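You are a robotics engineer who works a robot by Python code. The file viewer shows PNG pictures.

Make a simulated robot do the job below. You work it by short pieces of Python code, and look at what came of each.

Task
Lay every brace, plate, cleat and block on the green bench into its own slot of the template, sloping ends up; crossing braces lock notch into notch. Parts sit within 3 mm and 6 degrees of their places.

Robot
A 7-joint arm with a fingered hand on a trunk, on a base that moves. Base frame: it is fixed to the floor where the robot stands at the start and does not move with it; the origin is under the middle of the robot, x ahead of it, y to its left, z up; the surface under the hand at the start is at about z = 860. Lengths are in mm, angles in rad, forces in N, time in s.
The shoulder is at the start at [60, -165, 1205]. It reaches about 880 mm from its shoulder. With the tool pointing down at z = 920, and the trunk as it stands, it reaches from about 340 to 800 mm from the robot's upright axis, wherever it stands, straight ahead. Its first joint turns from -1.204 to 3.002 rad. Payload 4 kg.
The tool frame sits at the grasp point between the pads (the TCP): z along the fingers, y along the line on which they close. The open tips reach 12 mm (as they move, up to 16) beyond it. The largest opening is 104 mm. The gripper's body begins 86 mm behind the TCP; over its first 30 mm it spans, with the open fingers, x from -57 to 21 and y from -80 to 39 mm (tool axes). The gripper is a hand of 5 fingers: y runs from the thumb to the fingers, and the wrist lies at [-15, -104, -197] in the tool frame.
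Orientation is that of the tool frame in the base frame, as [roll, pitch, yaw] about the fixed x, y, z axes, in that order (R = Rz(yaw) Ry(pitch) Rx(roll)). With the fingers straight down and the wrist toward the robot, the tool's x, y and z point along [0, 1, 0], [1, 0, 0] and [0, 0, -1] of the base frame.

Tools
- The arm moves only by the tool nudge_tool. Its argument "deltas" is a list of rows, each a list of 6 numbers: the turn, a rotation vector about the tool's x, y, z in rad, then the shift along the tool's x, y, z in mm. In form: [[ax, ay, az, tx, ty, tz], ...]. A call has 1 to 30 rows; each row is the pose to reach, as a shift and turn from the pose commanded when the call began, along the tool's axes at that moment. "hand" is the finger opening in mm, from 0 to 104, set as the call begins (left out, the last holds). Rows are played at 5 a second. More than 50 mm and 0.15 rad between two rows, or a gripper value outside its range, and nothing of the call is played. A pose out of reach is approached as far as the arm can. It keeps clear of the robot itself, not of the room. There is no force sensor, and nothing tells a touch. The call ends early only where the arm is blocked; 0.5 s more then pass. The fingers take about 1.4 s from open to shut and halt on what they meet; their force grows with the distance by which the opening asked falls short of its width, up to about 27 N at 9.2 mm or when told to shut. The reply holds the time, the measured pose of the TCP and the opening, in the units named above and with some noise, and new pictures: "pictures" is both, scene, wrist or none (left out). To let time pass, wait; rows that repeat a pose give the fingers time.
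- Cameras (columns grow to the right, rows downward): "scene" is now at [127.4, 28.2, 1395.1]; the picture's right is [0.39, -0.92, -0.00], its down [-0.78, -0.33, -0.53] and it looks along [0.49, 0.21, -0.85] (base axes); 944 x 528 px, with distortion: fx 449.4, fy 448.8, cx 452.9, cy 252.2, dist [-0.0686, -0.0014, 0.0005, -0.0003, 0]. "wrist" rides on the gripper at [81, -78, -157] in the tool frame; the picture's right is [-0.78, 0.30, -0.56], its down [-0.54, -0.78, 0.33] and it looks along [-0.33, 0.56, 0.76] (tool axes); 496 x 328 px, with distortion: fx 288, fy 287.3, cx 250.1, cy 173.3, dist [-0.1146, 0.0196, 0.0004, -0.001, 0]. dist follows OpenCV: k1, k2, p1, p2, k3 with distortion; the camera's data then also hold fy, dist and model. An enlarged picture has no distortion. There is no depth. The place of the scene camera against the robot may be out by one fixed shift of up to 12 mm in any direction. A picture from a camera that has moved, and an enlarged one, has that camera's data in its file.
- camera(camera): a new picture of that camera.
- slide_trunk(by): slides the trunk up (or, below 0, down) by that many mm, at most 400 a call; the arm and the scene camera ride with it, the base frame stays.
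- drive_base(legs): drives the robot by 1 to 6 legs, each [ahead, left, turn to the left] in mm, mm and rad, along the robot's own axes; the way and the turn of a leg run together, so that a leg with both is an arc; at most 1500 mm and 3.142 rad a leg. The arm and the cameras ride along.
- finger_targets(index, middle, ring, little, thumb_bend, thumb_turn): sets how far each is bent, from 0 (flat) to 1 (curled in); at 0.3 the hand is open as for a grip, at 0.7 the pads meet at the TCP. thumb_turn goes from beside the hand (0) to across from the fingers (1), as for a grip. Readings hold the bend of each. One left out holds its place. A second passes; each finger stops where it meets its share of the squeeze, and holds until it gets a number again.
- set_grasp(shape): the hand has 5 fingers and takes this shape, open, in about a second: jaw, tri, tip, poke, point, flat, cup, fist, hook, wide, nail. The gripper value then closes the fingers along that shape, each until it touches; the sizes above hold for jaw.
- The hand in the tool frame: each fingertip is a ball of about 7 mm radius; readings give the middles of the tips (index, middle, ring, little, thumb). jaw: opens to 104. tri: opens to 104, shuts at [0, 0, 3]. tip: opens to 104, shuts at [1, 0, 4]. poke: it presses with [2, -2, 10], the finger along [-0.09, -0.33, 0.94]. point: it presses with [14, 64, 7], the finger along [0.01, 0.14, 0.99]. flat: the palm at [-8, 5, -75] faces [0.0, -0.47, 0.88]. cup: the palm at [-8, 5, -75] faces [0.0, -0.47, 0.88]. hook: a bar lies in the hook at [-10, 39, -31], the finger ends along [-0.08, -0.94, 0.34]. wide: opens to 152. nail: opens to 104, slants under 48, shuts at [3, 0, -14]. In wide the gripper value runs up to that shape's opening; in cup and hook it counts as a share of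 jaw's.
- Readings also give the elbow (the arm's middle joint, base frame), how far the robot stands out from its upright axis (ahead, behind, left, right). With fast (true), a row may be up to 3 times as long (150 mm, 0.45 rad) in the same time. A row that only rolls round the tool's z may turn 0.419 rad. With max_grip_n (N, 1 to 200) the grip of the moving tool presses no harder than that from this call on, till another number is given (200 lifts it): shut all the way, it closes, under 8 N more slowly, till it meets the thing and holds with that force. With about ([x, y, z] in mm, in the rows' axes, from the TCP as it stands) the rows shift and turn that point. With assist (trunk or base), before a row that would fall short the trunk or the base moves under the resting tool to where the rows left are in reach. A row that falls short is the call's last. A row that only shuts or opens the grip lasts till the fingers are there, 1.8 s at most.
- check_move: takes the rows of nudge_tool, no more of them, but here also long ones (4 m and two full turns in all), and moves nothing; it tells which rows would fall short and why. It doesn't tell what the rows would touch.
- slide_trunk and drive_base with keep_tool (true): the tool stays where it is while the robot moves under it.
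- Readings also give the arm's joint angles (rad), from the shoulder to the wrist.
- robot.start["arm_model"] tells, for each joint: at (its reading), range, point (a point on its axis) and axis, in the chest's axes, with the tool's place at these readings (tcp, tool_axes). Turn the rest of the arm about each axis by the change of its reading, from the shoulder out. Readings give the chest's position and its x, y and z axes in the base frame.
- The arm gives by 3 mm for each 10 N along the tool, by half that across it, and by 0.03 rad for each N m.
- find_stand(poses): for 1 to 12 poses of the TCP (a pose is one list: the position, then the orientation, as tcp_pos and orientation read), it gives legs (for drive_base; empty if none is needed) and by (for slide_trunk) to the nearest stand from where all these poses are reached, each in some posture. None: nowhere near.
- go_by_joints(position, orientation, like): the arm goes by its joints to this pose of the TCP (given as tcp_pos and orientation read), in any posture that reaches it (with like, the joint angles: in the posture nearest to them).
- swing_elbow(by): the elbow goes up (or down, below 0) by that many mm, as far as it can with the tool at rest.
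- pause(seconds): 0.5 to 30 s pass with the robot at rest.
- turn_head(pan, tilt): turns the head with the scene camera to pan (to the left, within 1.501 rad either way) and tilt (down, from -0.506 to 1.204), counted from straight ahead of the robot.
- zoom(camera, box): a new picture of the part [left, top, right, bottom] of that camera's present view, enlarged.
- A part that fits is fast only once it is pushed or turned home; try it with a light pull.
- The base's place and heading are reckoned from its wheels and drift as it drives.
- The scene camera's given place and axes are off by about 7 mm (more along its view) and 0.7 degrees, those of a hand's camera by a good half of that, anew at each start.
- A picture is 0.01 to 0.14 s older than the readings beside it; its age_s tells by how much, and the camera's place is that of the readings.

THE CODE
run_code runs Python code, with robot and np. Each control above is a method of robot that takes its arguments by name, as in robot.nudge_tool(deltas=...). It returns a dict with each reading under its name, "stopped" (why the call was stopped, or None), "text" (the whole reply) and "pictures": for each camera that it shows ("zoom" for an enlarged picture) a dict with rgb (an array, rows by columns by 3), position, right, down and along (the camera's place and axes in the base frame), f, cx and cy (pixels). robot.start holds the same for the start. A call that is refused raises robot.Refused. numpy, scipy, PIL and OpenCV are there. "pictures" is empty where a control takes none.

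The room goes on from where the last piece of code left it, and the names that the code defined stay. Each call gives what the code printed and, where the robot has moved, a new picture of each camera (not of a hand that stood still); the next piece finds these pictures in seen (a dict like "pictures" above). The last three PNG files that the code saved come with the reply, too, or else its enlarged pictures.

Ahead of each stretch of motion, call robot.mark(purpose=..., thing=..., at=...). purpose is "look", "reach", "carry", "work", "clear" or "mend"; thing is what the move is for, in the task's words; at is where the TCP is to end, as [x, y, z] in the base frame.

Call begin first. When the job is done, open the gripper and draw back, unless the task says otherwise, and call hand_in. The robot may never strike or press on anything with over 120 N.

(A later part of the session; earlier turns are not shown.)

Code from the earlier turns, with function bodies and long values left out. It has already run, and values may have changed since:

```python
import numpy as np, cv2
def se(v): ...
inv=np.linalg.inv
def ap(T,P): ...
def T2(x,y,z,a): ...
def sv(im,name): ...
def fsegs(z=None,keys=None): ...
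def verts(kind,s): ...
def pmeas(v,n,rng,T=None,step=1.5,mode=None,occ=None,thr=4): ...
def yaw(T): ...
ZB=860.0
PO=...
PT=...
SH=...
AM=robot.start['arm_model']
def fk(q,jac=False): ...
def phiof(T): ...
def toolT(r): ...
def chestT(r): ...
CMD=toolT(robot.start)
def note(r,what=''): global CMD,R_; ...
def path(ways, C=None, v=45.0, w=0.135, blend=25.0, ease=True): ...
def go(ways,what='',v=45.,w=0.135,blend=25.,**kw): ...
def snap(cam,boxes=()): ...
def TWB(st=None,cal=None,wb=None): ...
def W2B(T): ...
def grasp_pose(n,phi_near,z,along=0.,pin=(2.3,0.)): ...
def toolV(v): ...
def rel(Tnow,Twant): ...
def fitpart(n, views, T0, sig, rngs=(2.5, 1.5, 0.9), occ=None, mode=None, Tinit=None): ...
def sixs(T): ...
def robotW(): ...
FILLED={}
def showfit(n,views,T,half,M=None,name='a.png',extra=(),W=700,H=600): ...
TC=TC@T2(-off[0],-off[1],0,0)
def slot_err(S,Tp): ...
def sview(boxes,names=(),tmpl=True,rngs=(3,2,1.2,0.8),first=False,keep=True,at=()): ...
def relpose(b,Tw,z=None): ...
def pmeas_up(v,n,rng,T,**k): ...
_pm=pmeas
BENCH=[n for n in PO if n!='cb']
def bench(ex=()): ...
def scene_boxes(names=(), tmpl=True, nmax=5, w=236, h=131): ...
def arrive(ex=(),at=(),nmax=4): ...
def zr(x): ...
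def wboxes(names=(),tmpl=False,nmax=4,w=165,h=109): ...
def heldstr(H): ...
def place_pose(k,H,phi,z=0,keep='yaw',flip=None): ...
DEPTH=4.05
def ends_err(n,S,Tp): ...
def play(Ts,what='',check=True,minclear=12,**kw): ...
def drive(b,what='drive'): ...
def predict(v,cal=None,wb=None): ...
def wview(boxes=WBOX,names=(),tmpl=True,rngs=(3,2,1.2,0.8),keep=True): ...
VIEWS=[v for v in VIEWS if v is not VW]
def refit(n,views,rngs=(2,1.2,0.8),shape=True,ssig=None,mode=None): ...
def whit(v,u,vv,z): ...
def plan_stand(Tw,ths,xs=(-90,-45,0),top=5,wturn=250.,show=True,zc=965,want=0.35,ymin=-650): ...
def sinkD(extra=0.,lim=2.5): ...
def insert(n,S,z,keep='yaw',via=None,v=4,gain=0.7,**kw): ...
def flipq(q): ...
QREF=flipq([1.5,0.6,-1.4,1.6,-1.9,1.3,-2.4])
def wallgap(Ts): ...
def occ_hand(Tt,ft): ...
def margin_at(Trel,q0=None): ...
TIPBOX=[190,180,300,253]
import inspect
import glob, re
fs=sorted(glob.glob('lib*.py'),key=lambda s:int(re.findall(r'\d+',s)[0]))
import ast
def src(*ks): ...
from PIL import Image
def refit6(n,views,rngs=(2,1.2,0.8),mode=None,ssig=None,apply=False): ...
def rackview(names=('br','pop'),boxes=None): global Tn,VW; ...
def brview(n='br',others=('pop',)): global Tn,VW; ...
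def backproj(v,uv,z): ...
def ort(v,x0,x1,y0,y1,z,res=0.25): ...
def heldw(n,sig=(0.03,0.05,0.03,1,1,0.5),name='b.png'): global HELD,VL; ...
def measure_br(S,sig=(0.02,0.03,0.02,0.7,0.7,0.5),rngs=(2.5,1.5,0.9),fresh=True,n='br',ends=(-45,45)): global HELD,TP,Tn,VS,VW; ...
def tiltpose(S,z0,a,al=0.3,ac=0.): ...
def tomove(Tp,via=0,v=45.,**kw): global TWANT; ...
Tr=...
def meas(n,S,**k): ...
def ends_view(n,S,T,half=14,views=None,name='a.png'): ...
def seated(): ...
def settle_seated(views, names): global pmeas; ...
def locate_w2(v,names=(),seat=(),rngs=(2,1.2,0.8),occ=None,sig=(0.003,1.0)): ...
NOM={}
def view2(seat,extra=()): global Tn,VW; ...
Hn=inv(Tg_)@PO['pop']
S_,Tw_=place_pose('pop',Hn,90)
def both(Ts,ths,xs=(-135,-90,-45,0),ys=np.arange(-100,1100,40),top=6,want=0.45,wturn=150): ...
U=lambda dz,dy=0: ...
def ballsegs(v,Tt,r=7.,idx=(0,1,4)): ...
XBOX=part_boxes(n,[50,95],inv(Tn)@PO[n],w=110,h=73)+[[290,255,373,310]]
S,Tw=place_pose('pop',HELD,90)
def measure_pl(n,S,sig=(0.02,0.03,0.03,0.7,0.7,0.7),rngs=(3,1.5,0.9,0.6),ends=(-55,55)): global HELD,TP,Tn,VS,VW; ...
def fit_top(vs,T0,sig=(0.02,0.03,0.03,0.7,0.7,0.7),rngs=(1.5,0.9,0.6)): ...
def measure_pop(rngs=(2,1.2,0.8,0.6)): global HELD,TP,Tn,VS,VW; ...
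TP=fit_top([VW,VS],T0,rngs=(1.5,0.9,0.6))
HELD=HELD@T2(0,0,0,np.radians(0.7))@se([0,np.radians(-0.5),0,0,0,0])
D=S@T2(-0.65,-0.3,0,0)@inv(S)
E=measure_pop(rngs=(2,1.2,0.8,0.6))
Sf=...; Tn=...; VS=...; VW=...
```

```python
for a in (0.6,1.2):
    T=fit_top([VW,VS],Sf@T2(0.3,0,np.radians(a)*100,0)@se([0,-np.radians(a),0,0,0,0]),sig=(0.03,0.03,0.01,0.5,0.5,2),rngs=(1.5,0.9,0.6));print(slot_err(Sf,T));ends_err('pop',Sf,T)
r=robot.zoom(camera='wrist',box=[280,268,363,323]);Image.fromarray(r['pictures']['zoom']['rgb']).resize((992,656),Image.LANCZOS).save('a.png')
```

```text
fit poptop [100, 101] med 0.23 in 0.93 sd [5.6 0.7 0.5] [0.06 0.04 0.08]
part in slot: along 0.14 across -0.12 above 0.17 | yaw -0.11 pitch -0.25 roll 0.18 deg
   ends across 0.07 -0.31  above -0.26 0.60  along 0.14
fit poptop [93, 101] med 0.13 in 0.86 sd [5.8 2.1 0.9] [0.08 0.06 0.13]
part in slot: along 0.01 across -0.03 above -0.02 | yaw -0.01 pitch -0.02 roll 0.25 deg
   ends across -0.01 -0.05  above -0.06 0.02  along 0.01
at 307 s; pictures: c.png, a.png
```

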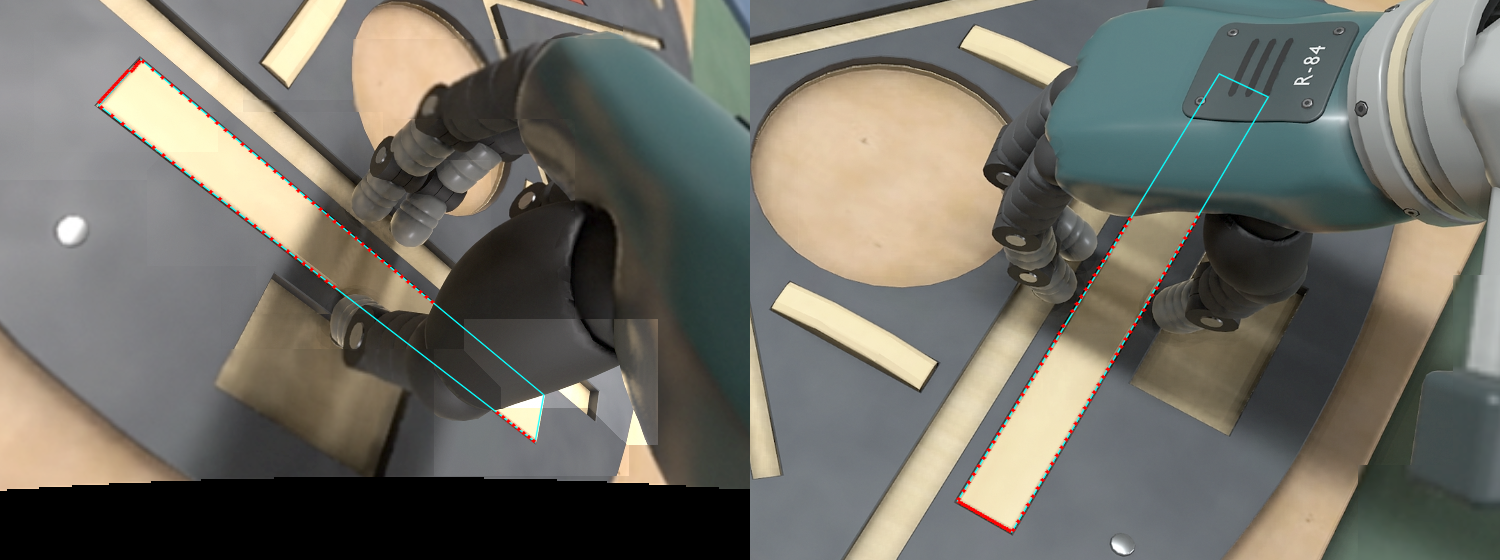

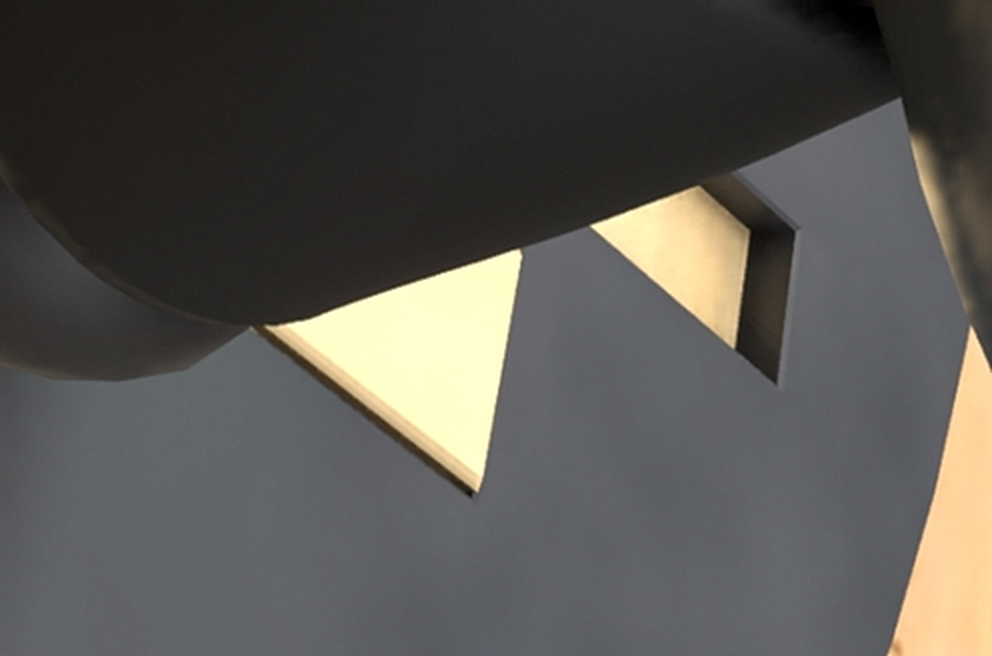

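```python
print(SH['tail'],SH['neck'],PO['tail'][:3,3],np.degrees(yaw(PO['tail'])))
Tg_=grasp_pose('tail',47,ZB+83,along=0,pin=(0,0));print(Tg_[:3,3],np.degrees(phiof(Tg_)),robotW())
o=plan_stand(Tg_,[-10,0,10,20,30],xs=(-45,0,25),top=8,wturn=150,zc=1015)
b0=robotW();Tr=inv(T2(b0[0],b0[1],0,b0[2]))@Tg_;print(Tr[:3,3],margin_at(Tr,QREF))
Hn=inv(Tg_)@PO['tail'];S_,Tw_=place_pose('tail',Hn,90);print(Tw_[:3,3])
o2=plan_stand(Tw_,[0,10,20,30],xs=(-135,-90,-45,0),top=8,wturn=150,zc=1015)
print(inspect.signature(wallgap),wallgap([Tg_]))
```

```text
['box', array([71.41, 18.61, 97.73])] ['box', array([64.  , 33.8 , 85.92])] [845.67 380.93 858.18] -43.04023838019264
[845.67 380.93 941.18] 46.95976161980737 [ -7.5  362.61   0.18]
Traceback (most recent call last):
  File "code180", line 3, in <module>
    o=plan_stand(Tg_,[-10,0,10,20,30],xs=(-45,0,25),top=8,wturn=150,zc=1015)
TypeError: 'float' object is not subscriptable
at 307 s; pictures: none, as the robot has not moved
```

```python
src('fk')
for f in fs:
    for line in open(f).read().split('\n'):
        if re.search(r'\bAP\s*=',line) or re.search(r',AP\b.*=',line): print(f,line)
```

```text
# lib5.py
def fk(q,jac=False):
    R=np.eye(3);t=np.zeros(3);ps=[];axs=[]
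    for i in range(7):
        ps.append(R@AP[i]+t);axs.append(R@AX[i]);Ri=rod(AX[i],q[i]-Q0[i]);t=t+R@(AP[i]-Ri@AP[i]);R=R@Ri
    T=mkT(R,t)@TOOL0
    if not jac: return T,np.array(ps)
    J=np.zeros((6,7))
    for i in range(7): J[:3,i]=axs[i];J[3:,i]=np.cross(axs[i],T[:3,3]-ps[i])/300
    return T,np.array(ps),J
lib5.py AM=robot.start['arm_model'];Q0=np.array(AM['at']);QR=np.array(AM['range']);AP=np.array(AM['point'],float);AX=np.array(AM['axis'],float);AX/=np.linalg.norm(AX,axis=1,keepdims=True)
at 307 s; pictures: none, as the robot has not moved
```

```python
AP=np.array(AM['point'],float)
libglob=set()
for f_ in fs:
    for nd in ast.parse(open(f_).read()).body:
        if isinstance(nd,ast.Assign):
            for tg in nd.targets:
                for x_ in ast.walk(tg):
                    if isinstance(x_,ast.Name): libglob.add(x_.id)
print(sorted(libglob))
print(sixs(inv(toolT(R_))@chestT(R_)@fk(np.array(R_['joint angles']))[0]))
o=plan_stand(Tg_,[-10,0,10,20,30],xs=(-45,0,25),top=8,wturn=150,zc=1015)
b0=robotW();Tr=inv(T2(b0[0],b0[1],0,b0[2]))@Tg_;print(Tr[:3,3],margin_at(Tr,QREF))
Hn=inv(Tg_)@PO['tail'];S_,Tw_=place_pose('tail',Hn,90);print(Tw_[:3,3])
o2=plan_stand(Tw_,[0,10,20,30],xs=(-135,-90,-45,0),top=8,wturn=150,zc=1015)
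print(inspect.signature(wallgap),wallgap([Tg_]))
```

```text
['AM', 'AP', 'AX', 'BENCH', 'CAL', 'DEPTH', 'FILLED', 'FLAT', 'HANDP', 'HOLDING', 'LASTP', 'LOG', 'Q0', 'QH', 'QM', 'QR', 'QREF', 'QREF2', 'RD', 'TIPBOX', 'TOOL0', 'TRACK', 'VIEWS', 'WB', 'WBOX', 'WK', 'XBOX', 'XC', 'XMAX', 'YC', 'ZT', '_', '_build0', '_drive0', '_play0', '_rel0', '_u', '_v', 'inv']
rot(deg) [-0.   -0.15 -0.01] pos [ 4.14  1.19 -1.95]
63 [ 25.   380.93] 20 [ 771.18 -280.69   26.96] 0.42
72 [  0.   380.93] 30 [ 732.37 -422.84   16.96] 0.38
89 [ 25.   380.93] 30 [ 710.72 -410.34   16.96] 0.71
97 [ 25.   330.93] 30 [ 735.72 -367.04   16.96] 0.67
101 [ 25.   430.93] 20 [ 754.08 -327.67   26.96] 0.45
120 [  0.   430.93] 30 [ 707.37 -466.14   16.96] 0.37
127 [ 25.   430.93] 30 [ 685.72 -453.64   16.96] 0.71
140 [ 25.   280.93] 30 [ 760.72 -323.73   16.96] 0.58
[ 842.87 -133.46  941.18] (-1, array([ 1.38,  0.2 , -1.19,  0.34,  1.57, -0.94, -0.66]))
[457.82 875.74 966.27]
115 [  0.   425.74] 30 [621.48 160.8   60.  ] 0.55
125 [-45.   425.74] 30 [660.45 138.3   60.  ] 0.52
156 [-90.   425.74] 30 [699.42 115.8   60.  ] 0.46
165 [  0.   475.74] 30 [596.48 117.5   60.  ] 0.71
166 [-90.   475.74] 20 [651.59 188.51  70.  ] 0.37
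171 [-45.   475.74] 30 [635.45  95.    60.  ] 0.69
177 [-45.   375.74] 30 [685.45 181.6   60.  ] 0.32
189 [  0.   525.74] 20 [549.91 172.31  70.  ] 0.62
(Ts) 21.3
at 307 s; pictures: none, as the robot has not moved
```

```python
o=both([Tg_,Tw_],[25,30,35,40],xs=(0,12,22),ys=np.arange(380,560,20),top=10,want=0.55)
```

```text
97 [  0. 380.] 40 [(648, -543, 7), (669, 85, 50)] [0.63 0.66]
104 [ 12. 380.] 40 [(639, -535, 7), (660, 93, 50)] [0.75 0.66]
107 [ 12. 400.] 35 [(672, -494, 12), (638, 134, 55)] [0.67 0.6 ]
112 [ 22. 380.] 40 [(632, -529, 7), (653, 100, 50)] [0.84 0.66]
112 [ 22. 400.] 35 [(664, -488, 12), (630, 140, 55)] [0.77 0.6 ]
116 [  0. 400.] 40 [(636, -558, 7), (657, 70, 50)] [0.63 0.73]
120 [ 12. 400.] 40 [(626, -550, 7), (647, 78, 50)] [0.75 0.73]
125 [ 12. 420.] 35 [(660, -510, 12), (627, 118, 55)] [0.67 0.66]
126 [ 22. 400.] 40 [(619, -544, 7), (640, 84, 50)] [0.84 0.73]
129 [ 22. 420.] 35 [(652, -504, 12), (618, 123, 55)] [0.77 0.66]
at 307 s; pictures: none, as the robot has not moved
```

```python
BN=np.array([12,420,np.radians(35)]);XBOX=[]
robot.mark(purpose='reach',thing='block',at=zr(W2B(Tg_)[:3,3]))
go([T2(0,0,30,0)@CMD,T2(30,-60,105,0)@CMD,relpose(BN,Tg_,1015)],'away',hand=32)
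v=sview(scene_boxes(bench(),nmax=2),bench(),at=[ap(PO['pop'],[x,0,3]) for x in (-60,60)])
VS=v;Tsave=Tn;Tn=TWB()@CMD
T=fit_top([v],PO['pop'],sig=(0.02,0.02,0.005,0.3,0.3,2),rngs=(1.2,0.7));print(slot_err(PO['pop'],T));ends_view('pop',S,PO['pop'],half=18,views=(('scene',v),))
```

```text
err rot [-1.6  5.  -1.5] pos [ 0.61 -1.91 -1.  ]
t 311.1 tcp [ 702.2  -54.1 1016. ] phi 20.52 tilt [-0.01  0.3 ] open 31.0 margin 0.75 base [-24.3, 353.2, 0.148] chest z 1207.5
scene (1386, 0.37, 0.96) shift at work [ 0.09 -0.02  0.04]
fit poptop [164] med 0.08 in 1.00 sd [10.9  1.5  0.4] [0.27 0.05 0.45]
part in slot: along 0.03 across -0.02 above 0.03 | yaw -0.00 pitch -0.11 roll -0.04 deg
at 311 s; pictures: scene, wrist, c.png, a.png
```

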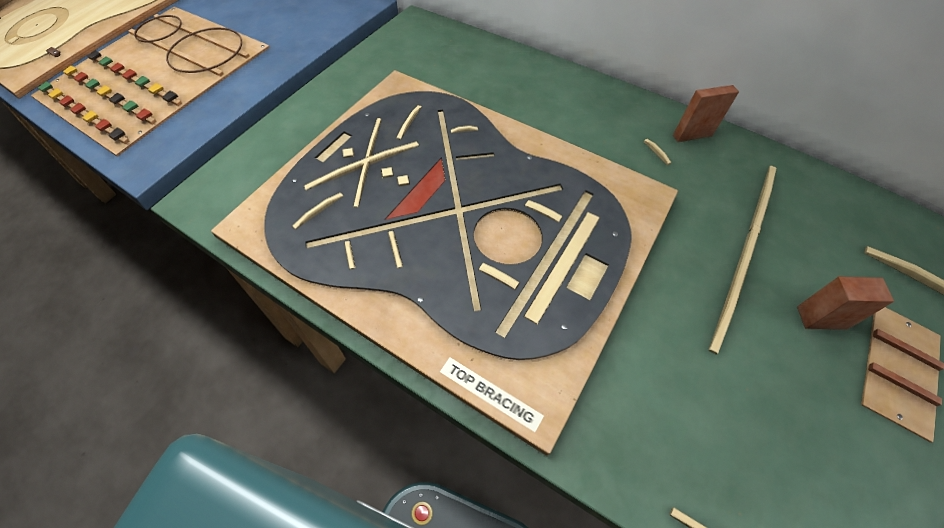

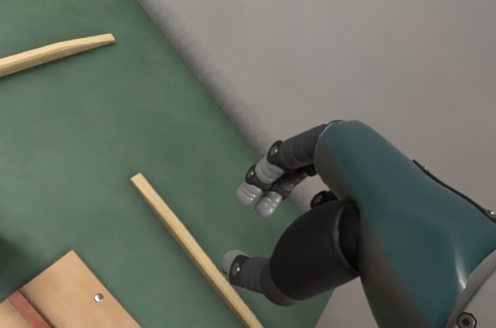

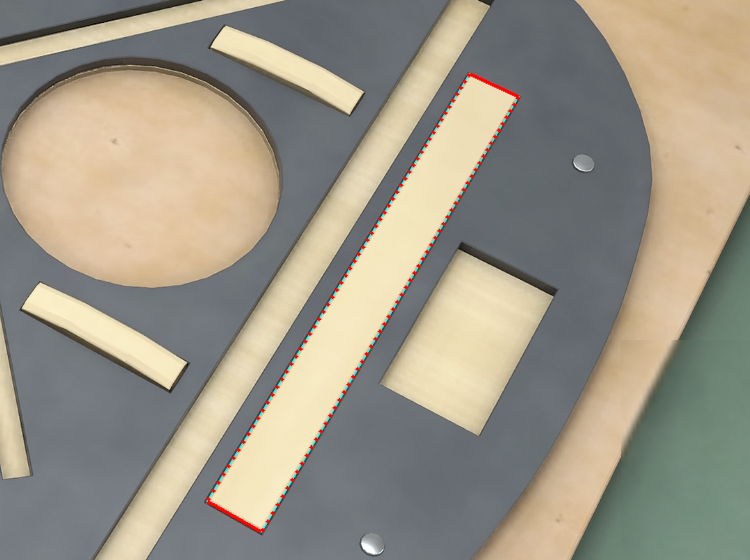

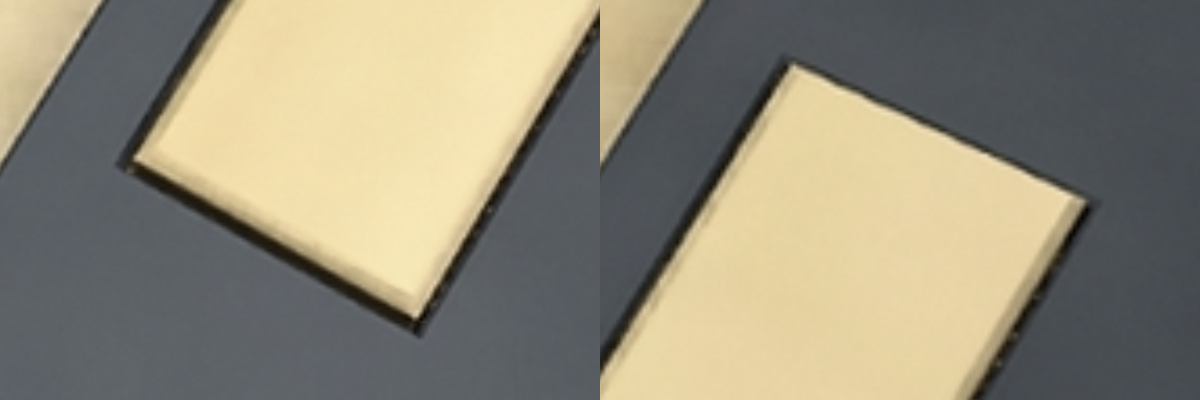

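```python
drive(BN);VS=arrive()
VW=wview(wboxes(bench(),True,nmax=4)+[TIPBOX,[130,200,295,309]],bench());Tn=toolV(VW)
oc=occ_hand(Tn,R_['fingertips'])
Tp=fitpart('tail',[VW,VS],PO['tail'],(0.002,0.002,0.02,2,2,0.1),occ=oc,rngs=(3,1.5,0.9));print('tail',sixs(inv(PO['tail'])@Tp))
showfit('tail',[VW,VS],Tp@T2(0,0,0,0),90,fitpart.M,W=700,H=560,name='b.png')
print(sixs(inv(Tg_)@Tn),R_['fingertips'])
```

```text
t 313.2 tcp [ 829.6  348.7 1015.3] phi 45.68 tilt [-0.1   0.23] open 30.8 margin 0.75 base [1.0, 412.1, 0.587] chest z 1206.9
want [ 12.   420.     0.61] odo [ 15.99 422.26   0.62]
coarse [ 5. -3. -7.] 9180
scene (996, 0.18, 0.98) shift at work [-1.36  0.84 -0.05]
wrist (173, 0.31, 0.99) vs predicted [ 5.2 -1.7 -1.4] [-0.44  1.14 -0.45] sd [0.31 0.29 0.51]
fit tail [226, 137] med 0.49 in 0.90 sd [0.6 1.2 1.3] [0.07 0.05 0.07]
tail rot(deg) [ 0.03 -0.04 -0.1 ] pos [ 0.12 -0.01  0.01]
rot(deg) [ 0.13 -0.06 -0.1 ] pos [ -1.8   -1.81 -71.41] [[8.9, 23.6, 4.1], [-8.6, 23.2, 2.6], [-24.2, -7.2, -54.9], [-35.5, -8.3, -62.2], [0.1, -23.6, 3.3]]
at 313 s; pictures: scene, wrist, b.png
```

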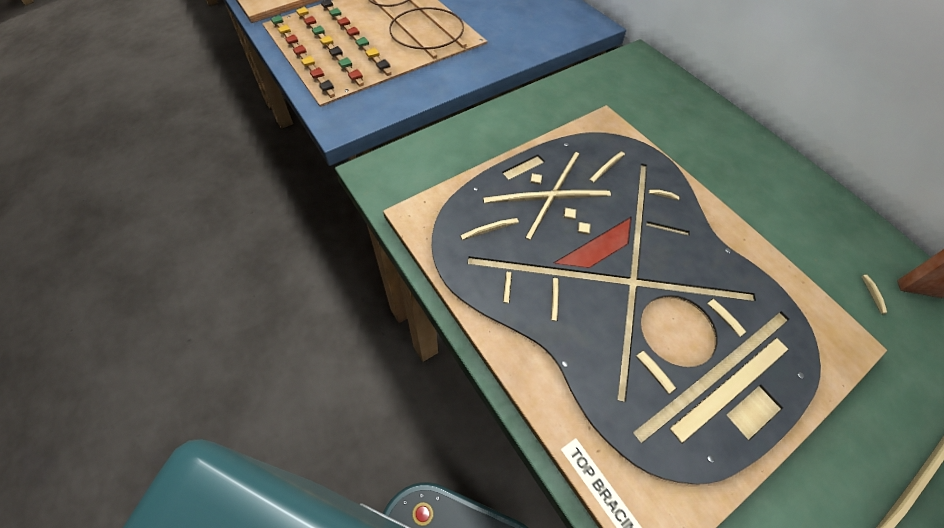

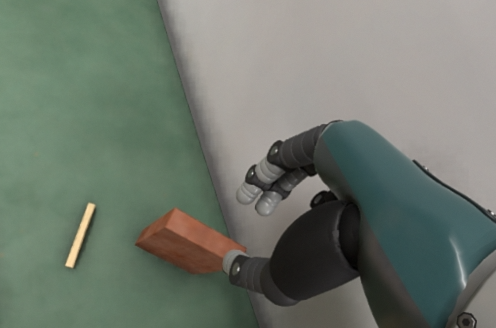

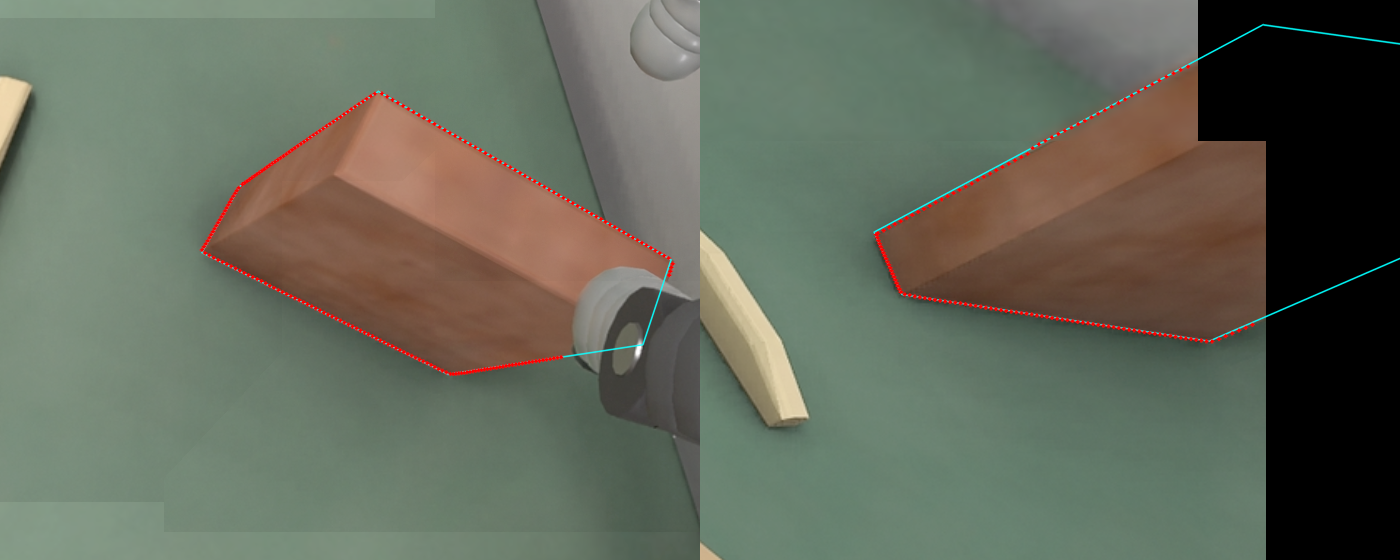

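```python
idx=[i for i,v in enumerate(VIEWS) if v.T[2,3]>1350][-14:]
vs=[VIEWS[0],VIEWS[16],VIEWS[139],VIEWS[141],VIEWS[idx[-2]],VS,VW]
refit('tail',vs,ssig=[.5,.5,.5]);refit('tail',vs,ssig=[.5,.5,.5],rngs=(1,0.6))
VW=wview(wboxes(bench(),True,nmax=4)+[TIPBOX,[130,200,295,309]],bench(),keep=False);Tn=toolV(VW)
Tg_=grasp_pose('tail',47,ZB+83,along=0,pin=(0,0))@T2(0,0.8,0,0)@se([-0.02,0,0,0,0,0])
go([rel(Tn,Tg_@T2(0,0,-38,0)),rel(Tn,Tg_)],'down tail',v=25,blend=12)
VW=wview(wboxes(bench(),nmax=3)+[TIPBOX,[130,200,295,309]],bench(),tmpl=False,keep=False);Tn=toolV(VW)
print('tool vs target',sixs(inv(Tg_)@Tn),R_['fingertips'],heldstr(inv(Tn)@PO['tail']))
showfit('tail',[VW],PO['tail'],90,W=700,H=560,name='b.png')
```

```text
tail [845.66 380.78] -43.01 [71.6  18.42 97.82] 1292 med 0.72
tail [845.65 380.78] -43.01 [71.61 18.4  97.84] 1293 med 0.73
wrist (173, 0.25, 0.99) vs predicted [ 4.1 -1.5 -1.5] [-0.48  0.96 -0.32] sd [0.31 0.28 0.49]
err rot [ 3.2 -0.8 -2.3] pos [-0.3   0.11  0.54]
t 315.2 tcp [830.4 352.1 943.5] phi 45.73 tilt [0.62 0.96] open 30.8 margin 0.76 base [1.0, 412.2, 0.587] chest z 1206.9
wrist (135, 0.2, 0.99) vs predicted [ 3.3 -2.3 -2.3] [-0.34 -0.53 -0.37] sd [0.15 0.23 0.46]
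tool vs target rot(deg) [0.1  0.01 0.01] pos [ 0.43 -0.81 -0.07] [[8.9, 23.6, 4.1], [-8.6, 23.2, 2.6], [-24.2, -7.2, -54.9], [-35.5, -8.3, -62.2], [0.1, -23.6, 3.3]] pos [-0.44 -1.51 83.04] yaw -0.01 pitch 0.01 roll 1.05
at 315 s; pictures: scene, wrist, b.png
```

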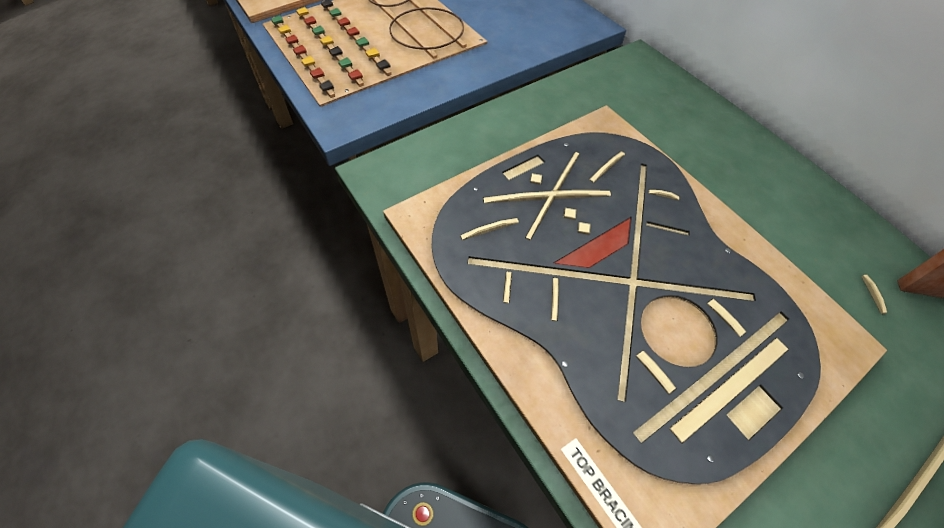

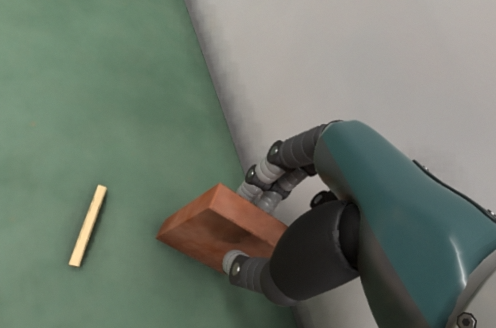

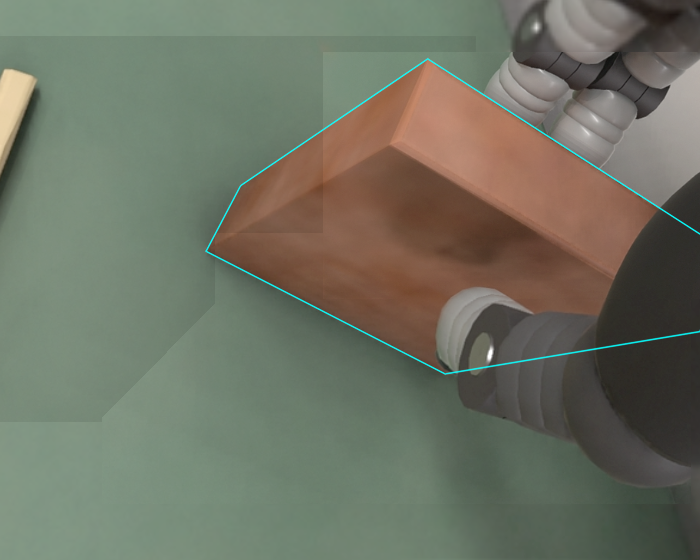

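```python
n='tail';XBOX=[[140,175,264,257],[150,215,274,297]]
play([CMD@T2(-0.4,0.6,0,0)]*4,'shut tail',hand=0,max_grip_n=7.5)
VW=wview(wboxes(bench([n]),nmax=2)+[TIPBOX]+XBOX,bench([n]),tmpl=False,keep=False);Tn=toolV(VW)
T=fitpart(n,[VW],PO[n],(0.03,0.01,0.05,2,2,0.3),occ=occ_hand(Tn,R_['fingertips']),rngs=(4,2,1.2,0.8));HELD=HELD0=inv(Tn)@T
print('moved',sixs(inv(PO[n])@T));print('held',heldstr(HELD),R_['fingertips'])
showfit(n,[VW],T,90,fitpart.M,W=700,H=560,name='b.png')
```

```text
err rot [ 0.  0. -0.] pos [ 0.4  -0.74 -0.3 ]
t 317.1 tcp [830.3 352.  943.8] phi 45.73 tilt [0.62 0.96] open 13.4 margin 0.76 base [1.0, 412.2, 0.587] chest z 1206.9
wrist (63, 0.15, 1.0) vs predicted [ 0.9 -0.2 -1.1] [-0.59 -1.13  0.01] sd [0.25 0.39 0.86]
fit tail [165] med 0.26 in 1.00 sd [1.3 1.1 1.5] [0.08 0.08 0.28]
moved rot(deg) [0.54 0.08 0.44] pos [ 0.25 -0.38  0.13]
held pos [-0.59 -1.46 82.87] yaw -0.51 pitch 0.06 roll 0.62 [[8.4, 11.4, 4.1], [-9.4, 12.5, 4.6], [-24.7, -7.2, -61.3], [-36.1, -7.8, -66.8], [-0.5, -15.0, 3.4]]
at 317 s; pictures: scene, wrist, b.png
```

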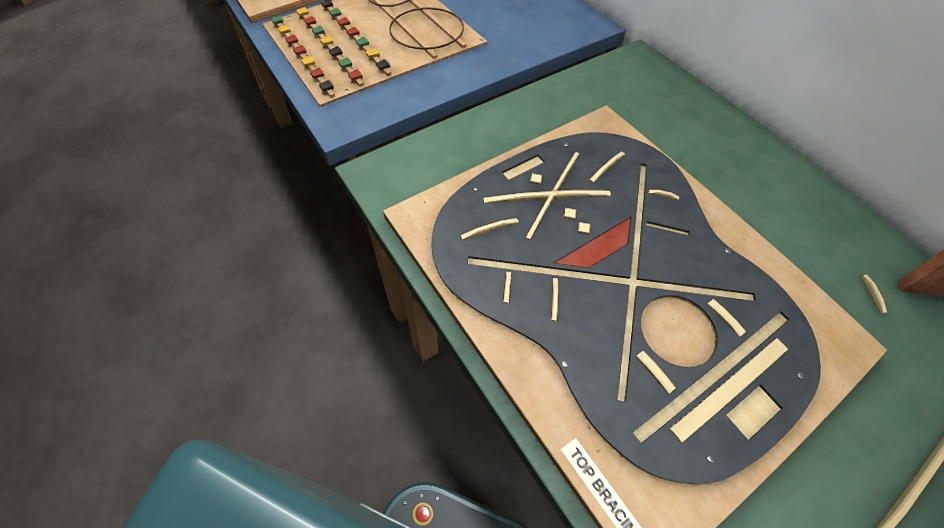

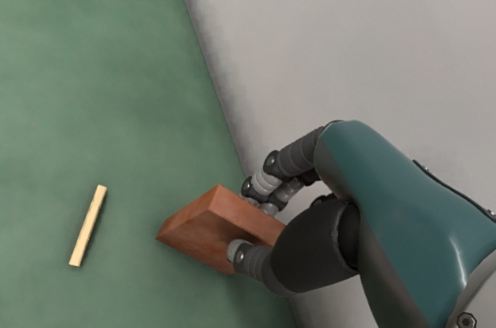

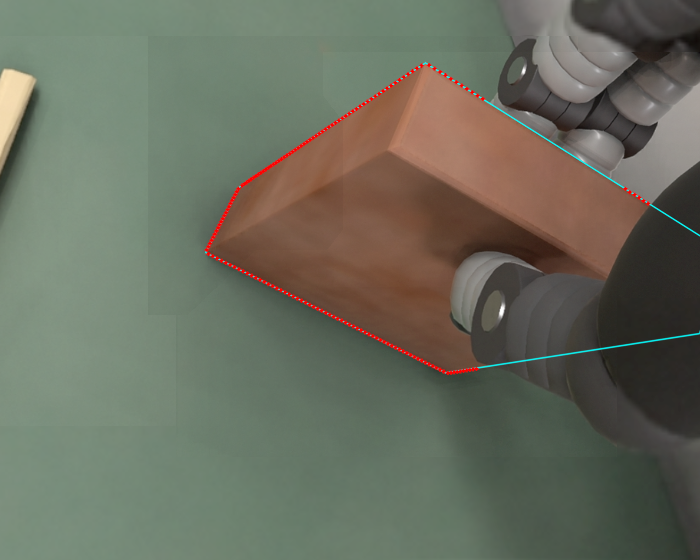

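```python
S,Tw=place_pose('tail',HELD,90,keep='full');print(np.degrees(yaw(S)),np.degrees(phiof(Tw)))
HOLDING=LASTP='tail'
robot.mark(purpose='carry',thing='block',at=zr(W2B(Tw)[:3,3]))
L_=[T2(0,0,z,0)@CMD for z in (3,10,22)]
Ts=L_+path([T2(0,0,78,0)@CMD,rel(Tn,T2(0,0,55,0)@Tw),rel(Tn,T2(0,0,28,0)@Tw)],C=L_[-1])
print(wallgap([TWB()@T for T in Ts]))
play(Ts,'carry tail',hand=0,max_grip_n=12)
BENCH.remove('tail')
def measure_blk(n,S,sig=(0.03,0.03,0.03,1.5,1.5,1),rngs=(4,2,1.2,0.8),seat=(),first=False):
    global VW,VS,Tn,HELD,TP
    Tp=predict(snap('wrist'))@inv(TC)@HELD;h=SH[PT[n]][1][2]
    VS=sview(scene_boxes(bench(),nmax=3),bench(),first=first,at=[ap(Tp,[0,0,20]),ap(Tp,[0,0,h-20])])
    VW=wview(wboxes(bench(),True,nmax=4)+[TIPBOX]+XBOX,bench(),keep=False);Tn=toolV(VW);oc=occ_hand(Tn,R_['fingertips'])
    if seat: locate_w2(VW,bench(),seat,occ=oc);Tn=toolV(VW)
    TP=fitpart(n,[VW,VS],Tn@HELD,sig,occ=oc,rngs=rngs);HELD=inv(Tn)@TP
    print('held',heldstr(HELD));print(slot_err(S,TP));V=verts(*SH[PT[n]])[::2];print('foot corners off',np.round(ap(inv(S)@TP,V)-V,2).tolist())
    showfit(n,[VW,VS],TP@T2(0,0,0,0),95,fitpart.M,W=750,H=620,name='c.png',extra=[(fsegs(keys=[n]),(0,255,0))])
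measure_blk('tail',S)
```

```text
0.0 89.48666233717618
21.4
err rot [-3.2 -3.6  2. ] pos [-0.35 -0.02  1.48]
t 321.8 tcp [453.2 855.7 996.2] phi 88.19 tilt [0.08 0.83] open 12.7 margin 0.58 base [1.0, 412.2, 0.587] chest z 1208.3
scene (704, 0.21, 0.97) shift at work [-0.13 -0.06  0.13]
wrist (29, 0.21, 1.0) vs predicted [ 1.7 -0.7  0.1] [-1.08 -1.89  0.47] sd [0.33 0.35 0.82]
fit tail [83, 165] med 0.17 in 0.99 sd [1.1 1.  1.5] [0.09 0.09 0.14]
held pos [-0.17 -2.89 81.94] yaw -1.08 pitch -0.24 roll 1.24
part in slot: along 1.13 across -1.85 above 28.09 | yaw 0.54 pitch 0.13 roll -0.47 deg
foot corners off [[1.21, -2.19, 28.25], [1.04, -2.19, 28.1], [1.21, -1.52, 28.09], [1.04, -1.52, 27.94]]
at 322 s; pictures: scene, wrist, c.png
```

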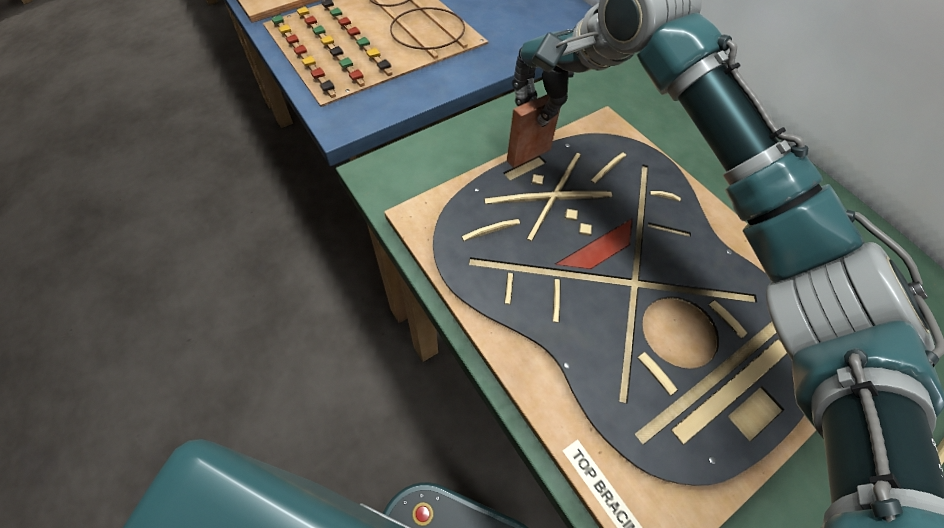

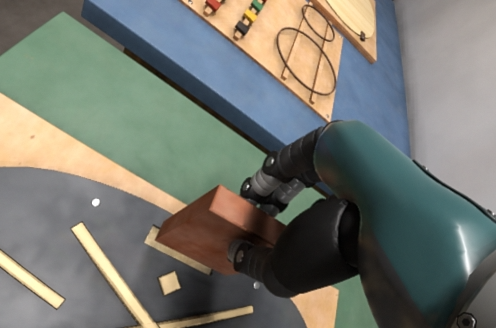

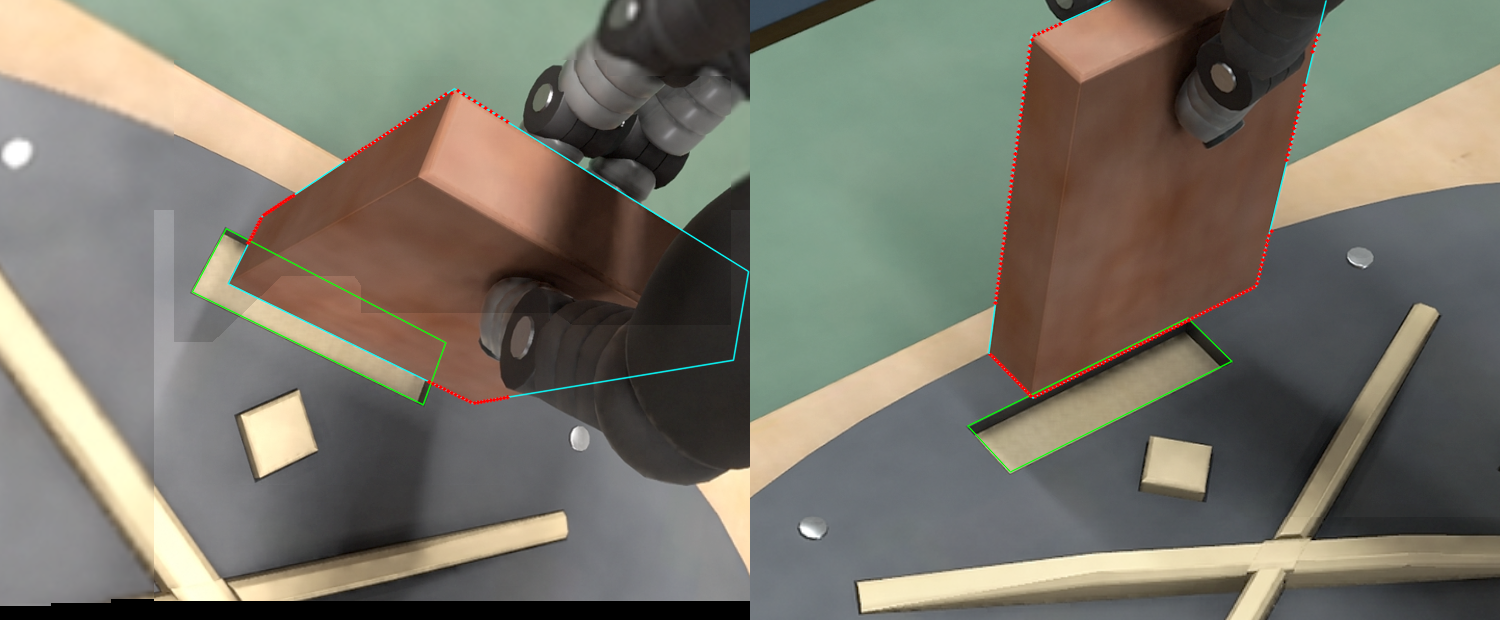

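```python
scv=[i for i,v in enumerate(VIEWS) if v.T[2,3]>1350]
print([(i,VIEWS[i].T[:2,3].round().tolist()) for i in scv[-22:]])
clear=[VIEWS[i] for i in scv if i>=153][:3]+[VIEWS[scv[-3]],VIEWS[scv[-2]]]
settle_seated(clear,['xu','xl','cc','la','cb','lb'])
for n_ in ['xu','xl','cc','la']: print(n_,sixs(inv(NOM[n_])@PO[n_]))
SEATB=[[0,215,165,324],[110,219,275,328]]
XBOX=XBOX+SEATB
measure_blk('tail',S,rngs=(1.5,0.9),seat=['xu','xl','cc','la'])
tomove(S@T2(0,0,3,0),via=10,v=14)
measure_blk('tail',S,rngs=(2,1.2,0.8),seat=['xu','xl','cc','la'])
```

```text
[(143, [-3.0, 874.0]), (145, [-3.0, 874.0]), (147, [-3.0, 874.0]), (149, [-4.0, 874.0]), (151, [-4.0, 874.0]), (152, [-3.0, 874.0]), (153, [-5.0, 871.0]), (154, [-5.0, 871.0]), (155, [109.0, 412.0]), (156, [109.0, 412.0]), (157, [109.0, 414.0]), (159, [109.0, 415.0]), (161, [109.0, 415.0]), (163, [109.0, 415.0]), (165, [109.0, 415.0]), (167, [109.0, 415.0]), (169, [109.0, 415.0]), (171, [109.0, 415.0]), (174, [109.0, 415.0]), (175, [110.0, 412.0]), (176, [100.0, 515.0]), (177, [98.0, 518.0])]
xu rot(deg) [-0.    0.    0.12] pos [-0.04  0.21  0.  ]
xl rot(deg) [ 0.   -0.   -0.04] pos [ 0.51  0.18 -0.  ]
cc rot(deg) [ 0.    0.   -0.05] pos [-0.22 -0.17 -0.  ]
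la rot(deg) [-0.   -0.   -0.08] pos [-0.22  0.05 -0.  ]
scene (703, 0.16, 0.97) shift at work [-0.1  -0.04  0.06]
wrist (29, 0.22, 1.0) vs predicted [ 1.7 -0.7  0.1] [-1.08 -1.89  0.47] sd [0.33 0.35 0.82]
wrist2 175 0.15 {'xu': 43, 'xl': 32, 'cc': 10, 'la': 44} vs pred [ 1.4 -0.2 -0.2] [-1.14 -1.89  0.61] sd [0.27 0.29 0.27]
fit tail [84, 167] med 0.16 in 0.98 sd [1.1 1.  1.5] [0.09 0.09 0.14]
held pos [-0.16 -2.89 81.84] yaw -1.04 pitch -0.22 roll 1.21
part in slot: along 1.14 across -1.83 above 28.06 | yaw 0.51 pitch 0.13 roll -0.42 deg
foot corners off [[1.22, -2.15, 28.21], [1.06, -2.15, 28.07], [1.22, -1.51, 28.04], [1.06, -1.51, 27.91]]
err rot [ 0.4 -0.8  1. ] pos [-0.48  0.66 -0.93]
t 323.2 tcp [452.4 857.6 972.1] phi 87.62 tilt [0.28 1.23] open 12.2 margin 0.58 base [1.0, 412.2, 0.587] chest z 1208.3
scene (634, 0.14, 0.97) shift at work [-0.11 -0.01 -0.  ]
wrist (10, 0.09, 0.9) vs predicted [ 0.8  0.9 -0.3] [ 1.07 -1.02  0.66] sd [0.52 0.33 0.88]
wrist2 128 0.1 {'xu': 42, 'xl': 22, 'cc': 10, 'la': 41} vs pred [ 0.7  0.8 -0.7] [ 1.01 -1.07  0.46] sd [0.27 0.25 0.3 ]
fit tail [104, 159] med 0.24 in 0.92 sd [1.1 1.  1.6] [0.09 0.1  0.17]
held pos [ 0.16 -2.59 81.7 ] yaw -1.85 pitch -0.42 roll 0.72
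part in slot: along -0.75 across 0.50 above 3.69 | yaw 0.85 pitch 0.14 roll 0.56 deg
foot corners off [[-0.61, -0.03, 3.68], [-0.88, -0.04, 3.87], [-0.62, 1.03, 3.51], [-0.89, 1.03, 3.69]]
at 323 s; pictures: scene, wrist, c.png
```

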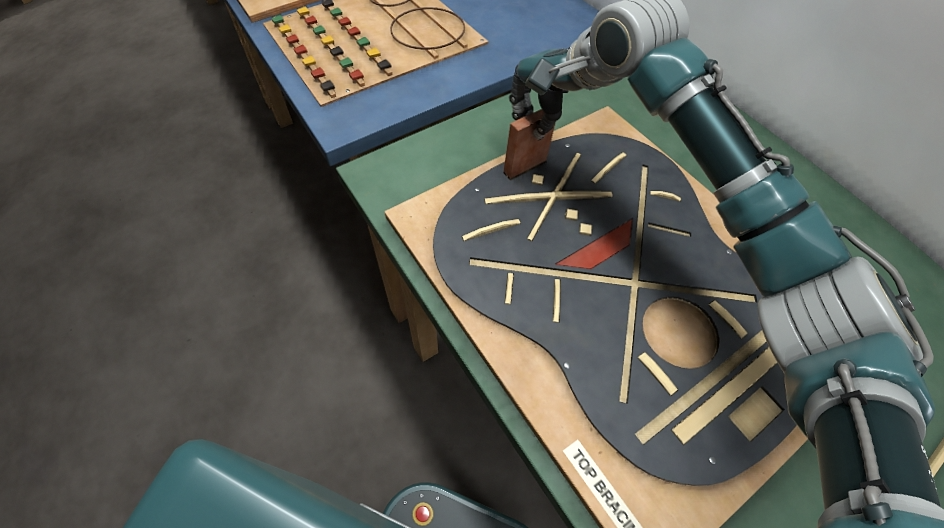

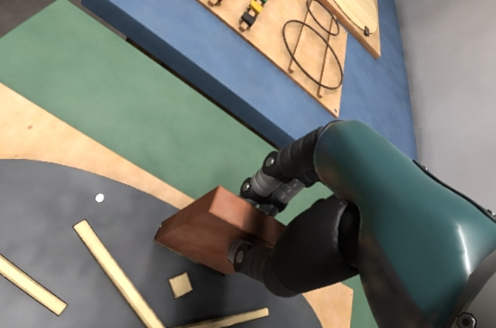

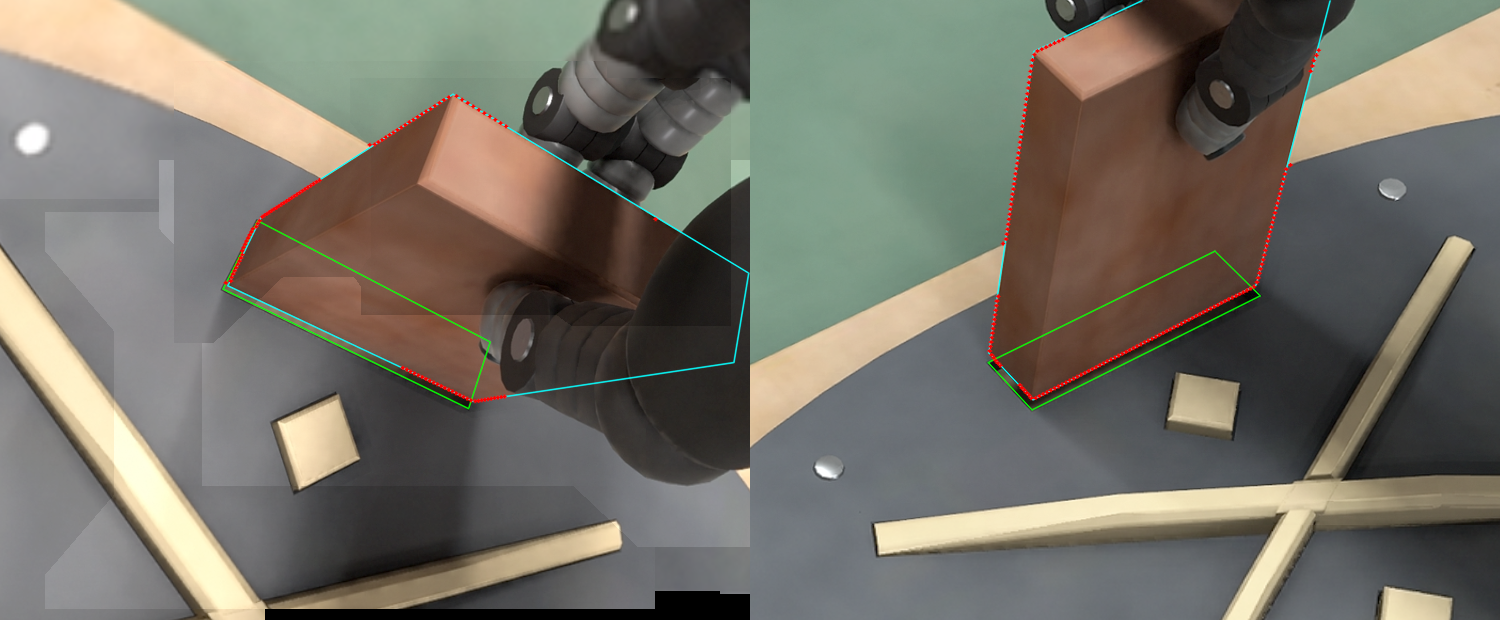

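```python
play([rel(Tn,S@T2(-0.1,0,z,0)@inv(HELD)) for z in (2.8,0.8,-1.4,-3.4)],'slot tail')
def seen_blk(n,S,seat=()):
    global VW,VS,Tn,HELD,TP,pmeas
    Tp=predict(snap('wrist'))@inv(TC)@HELD;h=SH[PT[n]][1][2]
    VS=sview(scene_boxes(bench(),nmax=3),bench(),at=[ap(Tp,[0,0,20]),ap(Tp,[0,0,h-20])])
    VW=wview(wboxes(bench(),True,nmax=4)+[TIPBOX]+XBOX,bench(),keep=False);Tn=toolV(VW);oc=occ_hand(Tn,R_['fingertips'])
    if seat: locate_w2(VW,bench(),seat,occ=oc);Tn=toolV(VW)
    print('rigid',slot_err(S,Tn@HELD))
    pmeas=pmeas_up
    try: TP=fitpart(n,[VW,VS],Tn@HELD,(0.03,0.03,0.03,1.5,1.5,1),occ=oc,rngs=(2,1.2,0.8))
    finally: pmeas=_pm
    HELD=inv(Tn)@TP;print('held',heldstr(HELD));print(slot_err(S,TP))
    showfit(n,[VW,VS],TP,95,fitpart.M,W=750,H=620,name='c.png',extra=[(fsegs(keys=[n]),(0,255,0))])
    sv(np.concatenate([np.asarray(v.crop(ap(S,[0,0,0]),48,W=750,H=520)) for v in (VW,VS)],1).astype(np.uint8),'a.png')
seen_blk('tail',S,['xu','xl','cc','la'])
```

```text
err rot [-1.7  0.8 -0.8] pos [ 0.37 -0.02  1.  ]
t 324.4 tcp [452.5 857.9 964. ] phi 86.82 tilt [0.39 0.76] open 12.2 margin 0.58 base [1.0, 412.2, 0.587] chest z 1208.3
scene (635, 0.14, 1.0) shift at work [ 0.05  0.04 -0.16]
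wrist (9, 0.19, 1.0) vs predicted [0.7 0.  0.1] [-0.03 -1.01  0.26] sd [1.   0.34 0.97]
wrist2 124 0.13 {'xu': 41, 'xl': 22, 'cc': 10, 'la': 39} vs pred [ 0.8  0.1 -0.1] [-0.67 -1.03  0.1 ] sd [0.25 0.23 0.34]
rigid part in slot: along 0.12 across 0.27 above -3.74 | yaw -0.11 pitch -0.04 roll -0.06 deg
fit tail [16, 7] med 0.15 in 1.00 sd [14.4 21.4 13.6] [1.5  1.33 0.7 ]
held pos [ 0.15 -2.66 82.26] yaw -1.09 pitch 0.00 roll 0.84
part in slot: along 0.13 across 0.20 above -4.30 | yaw -0.87 pitch -0.45 roll -0.19 deg
at 324 s; pictures: scene, wrist, c.png, a.png
```

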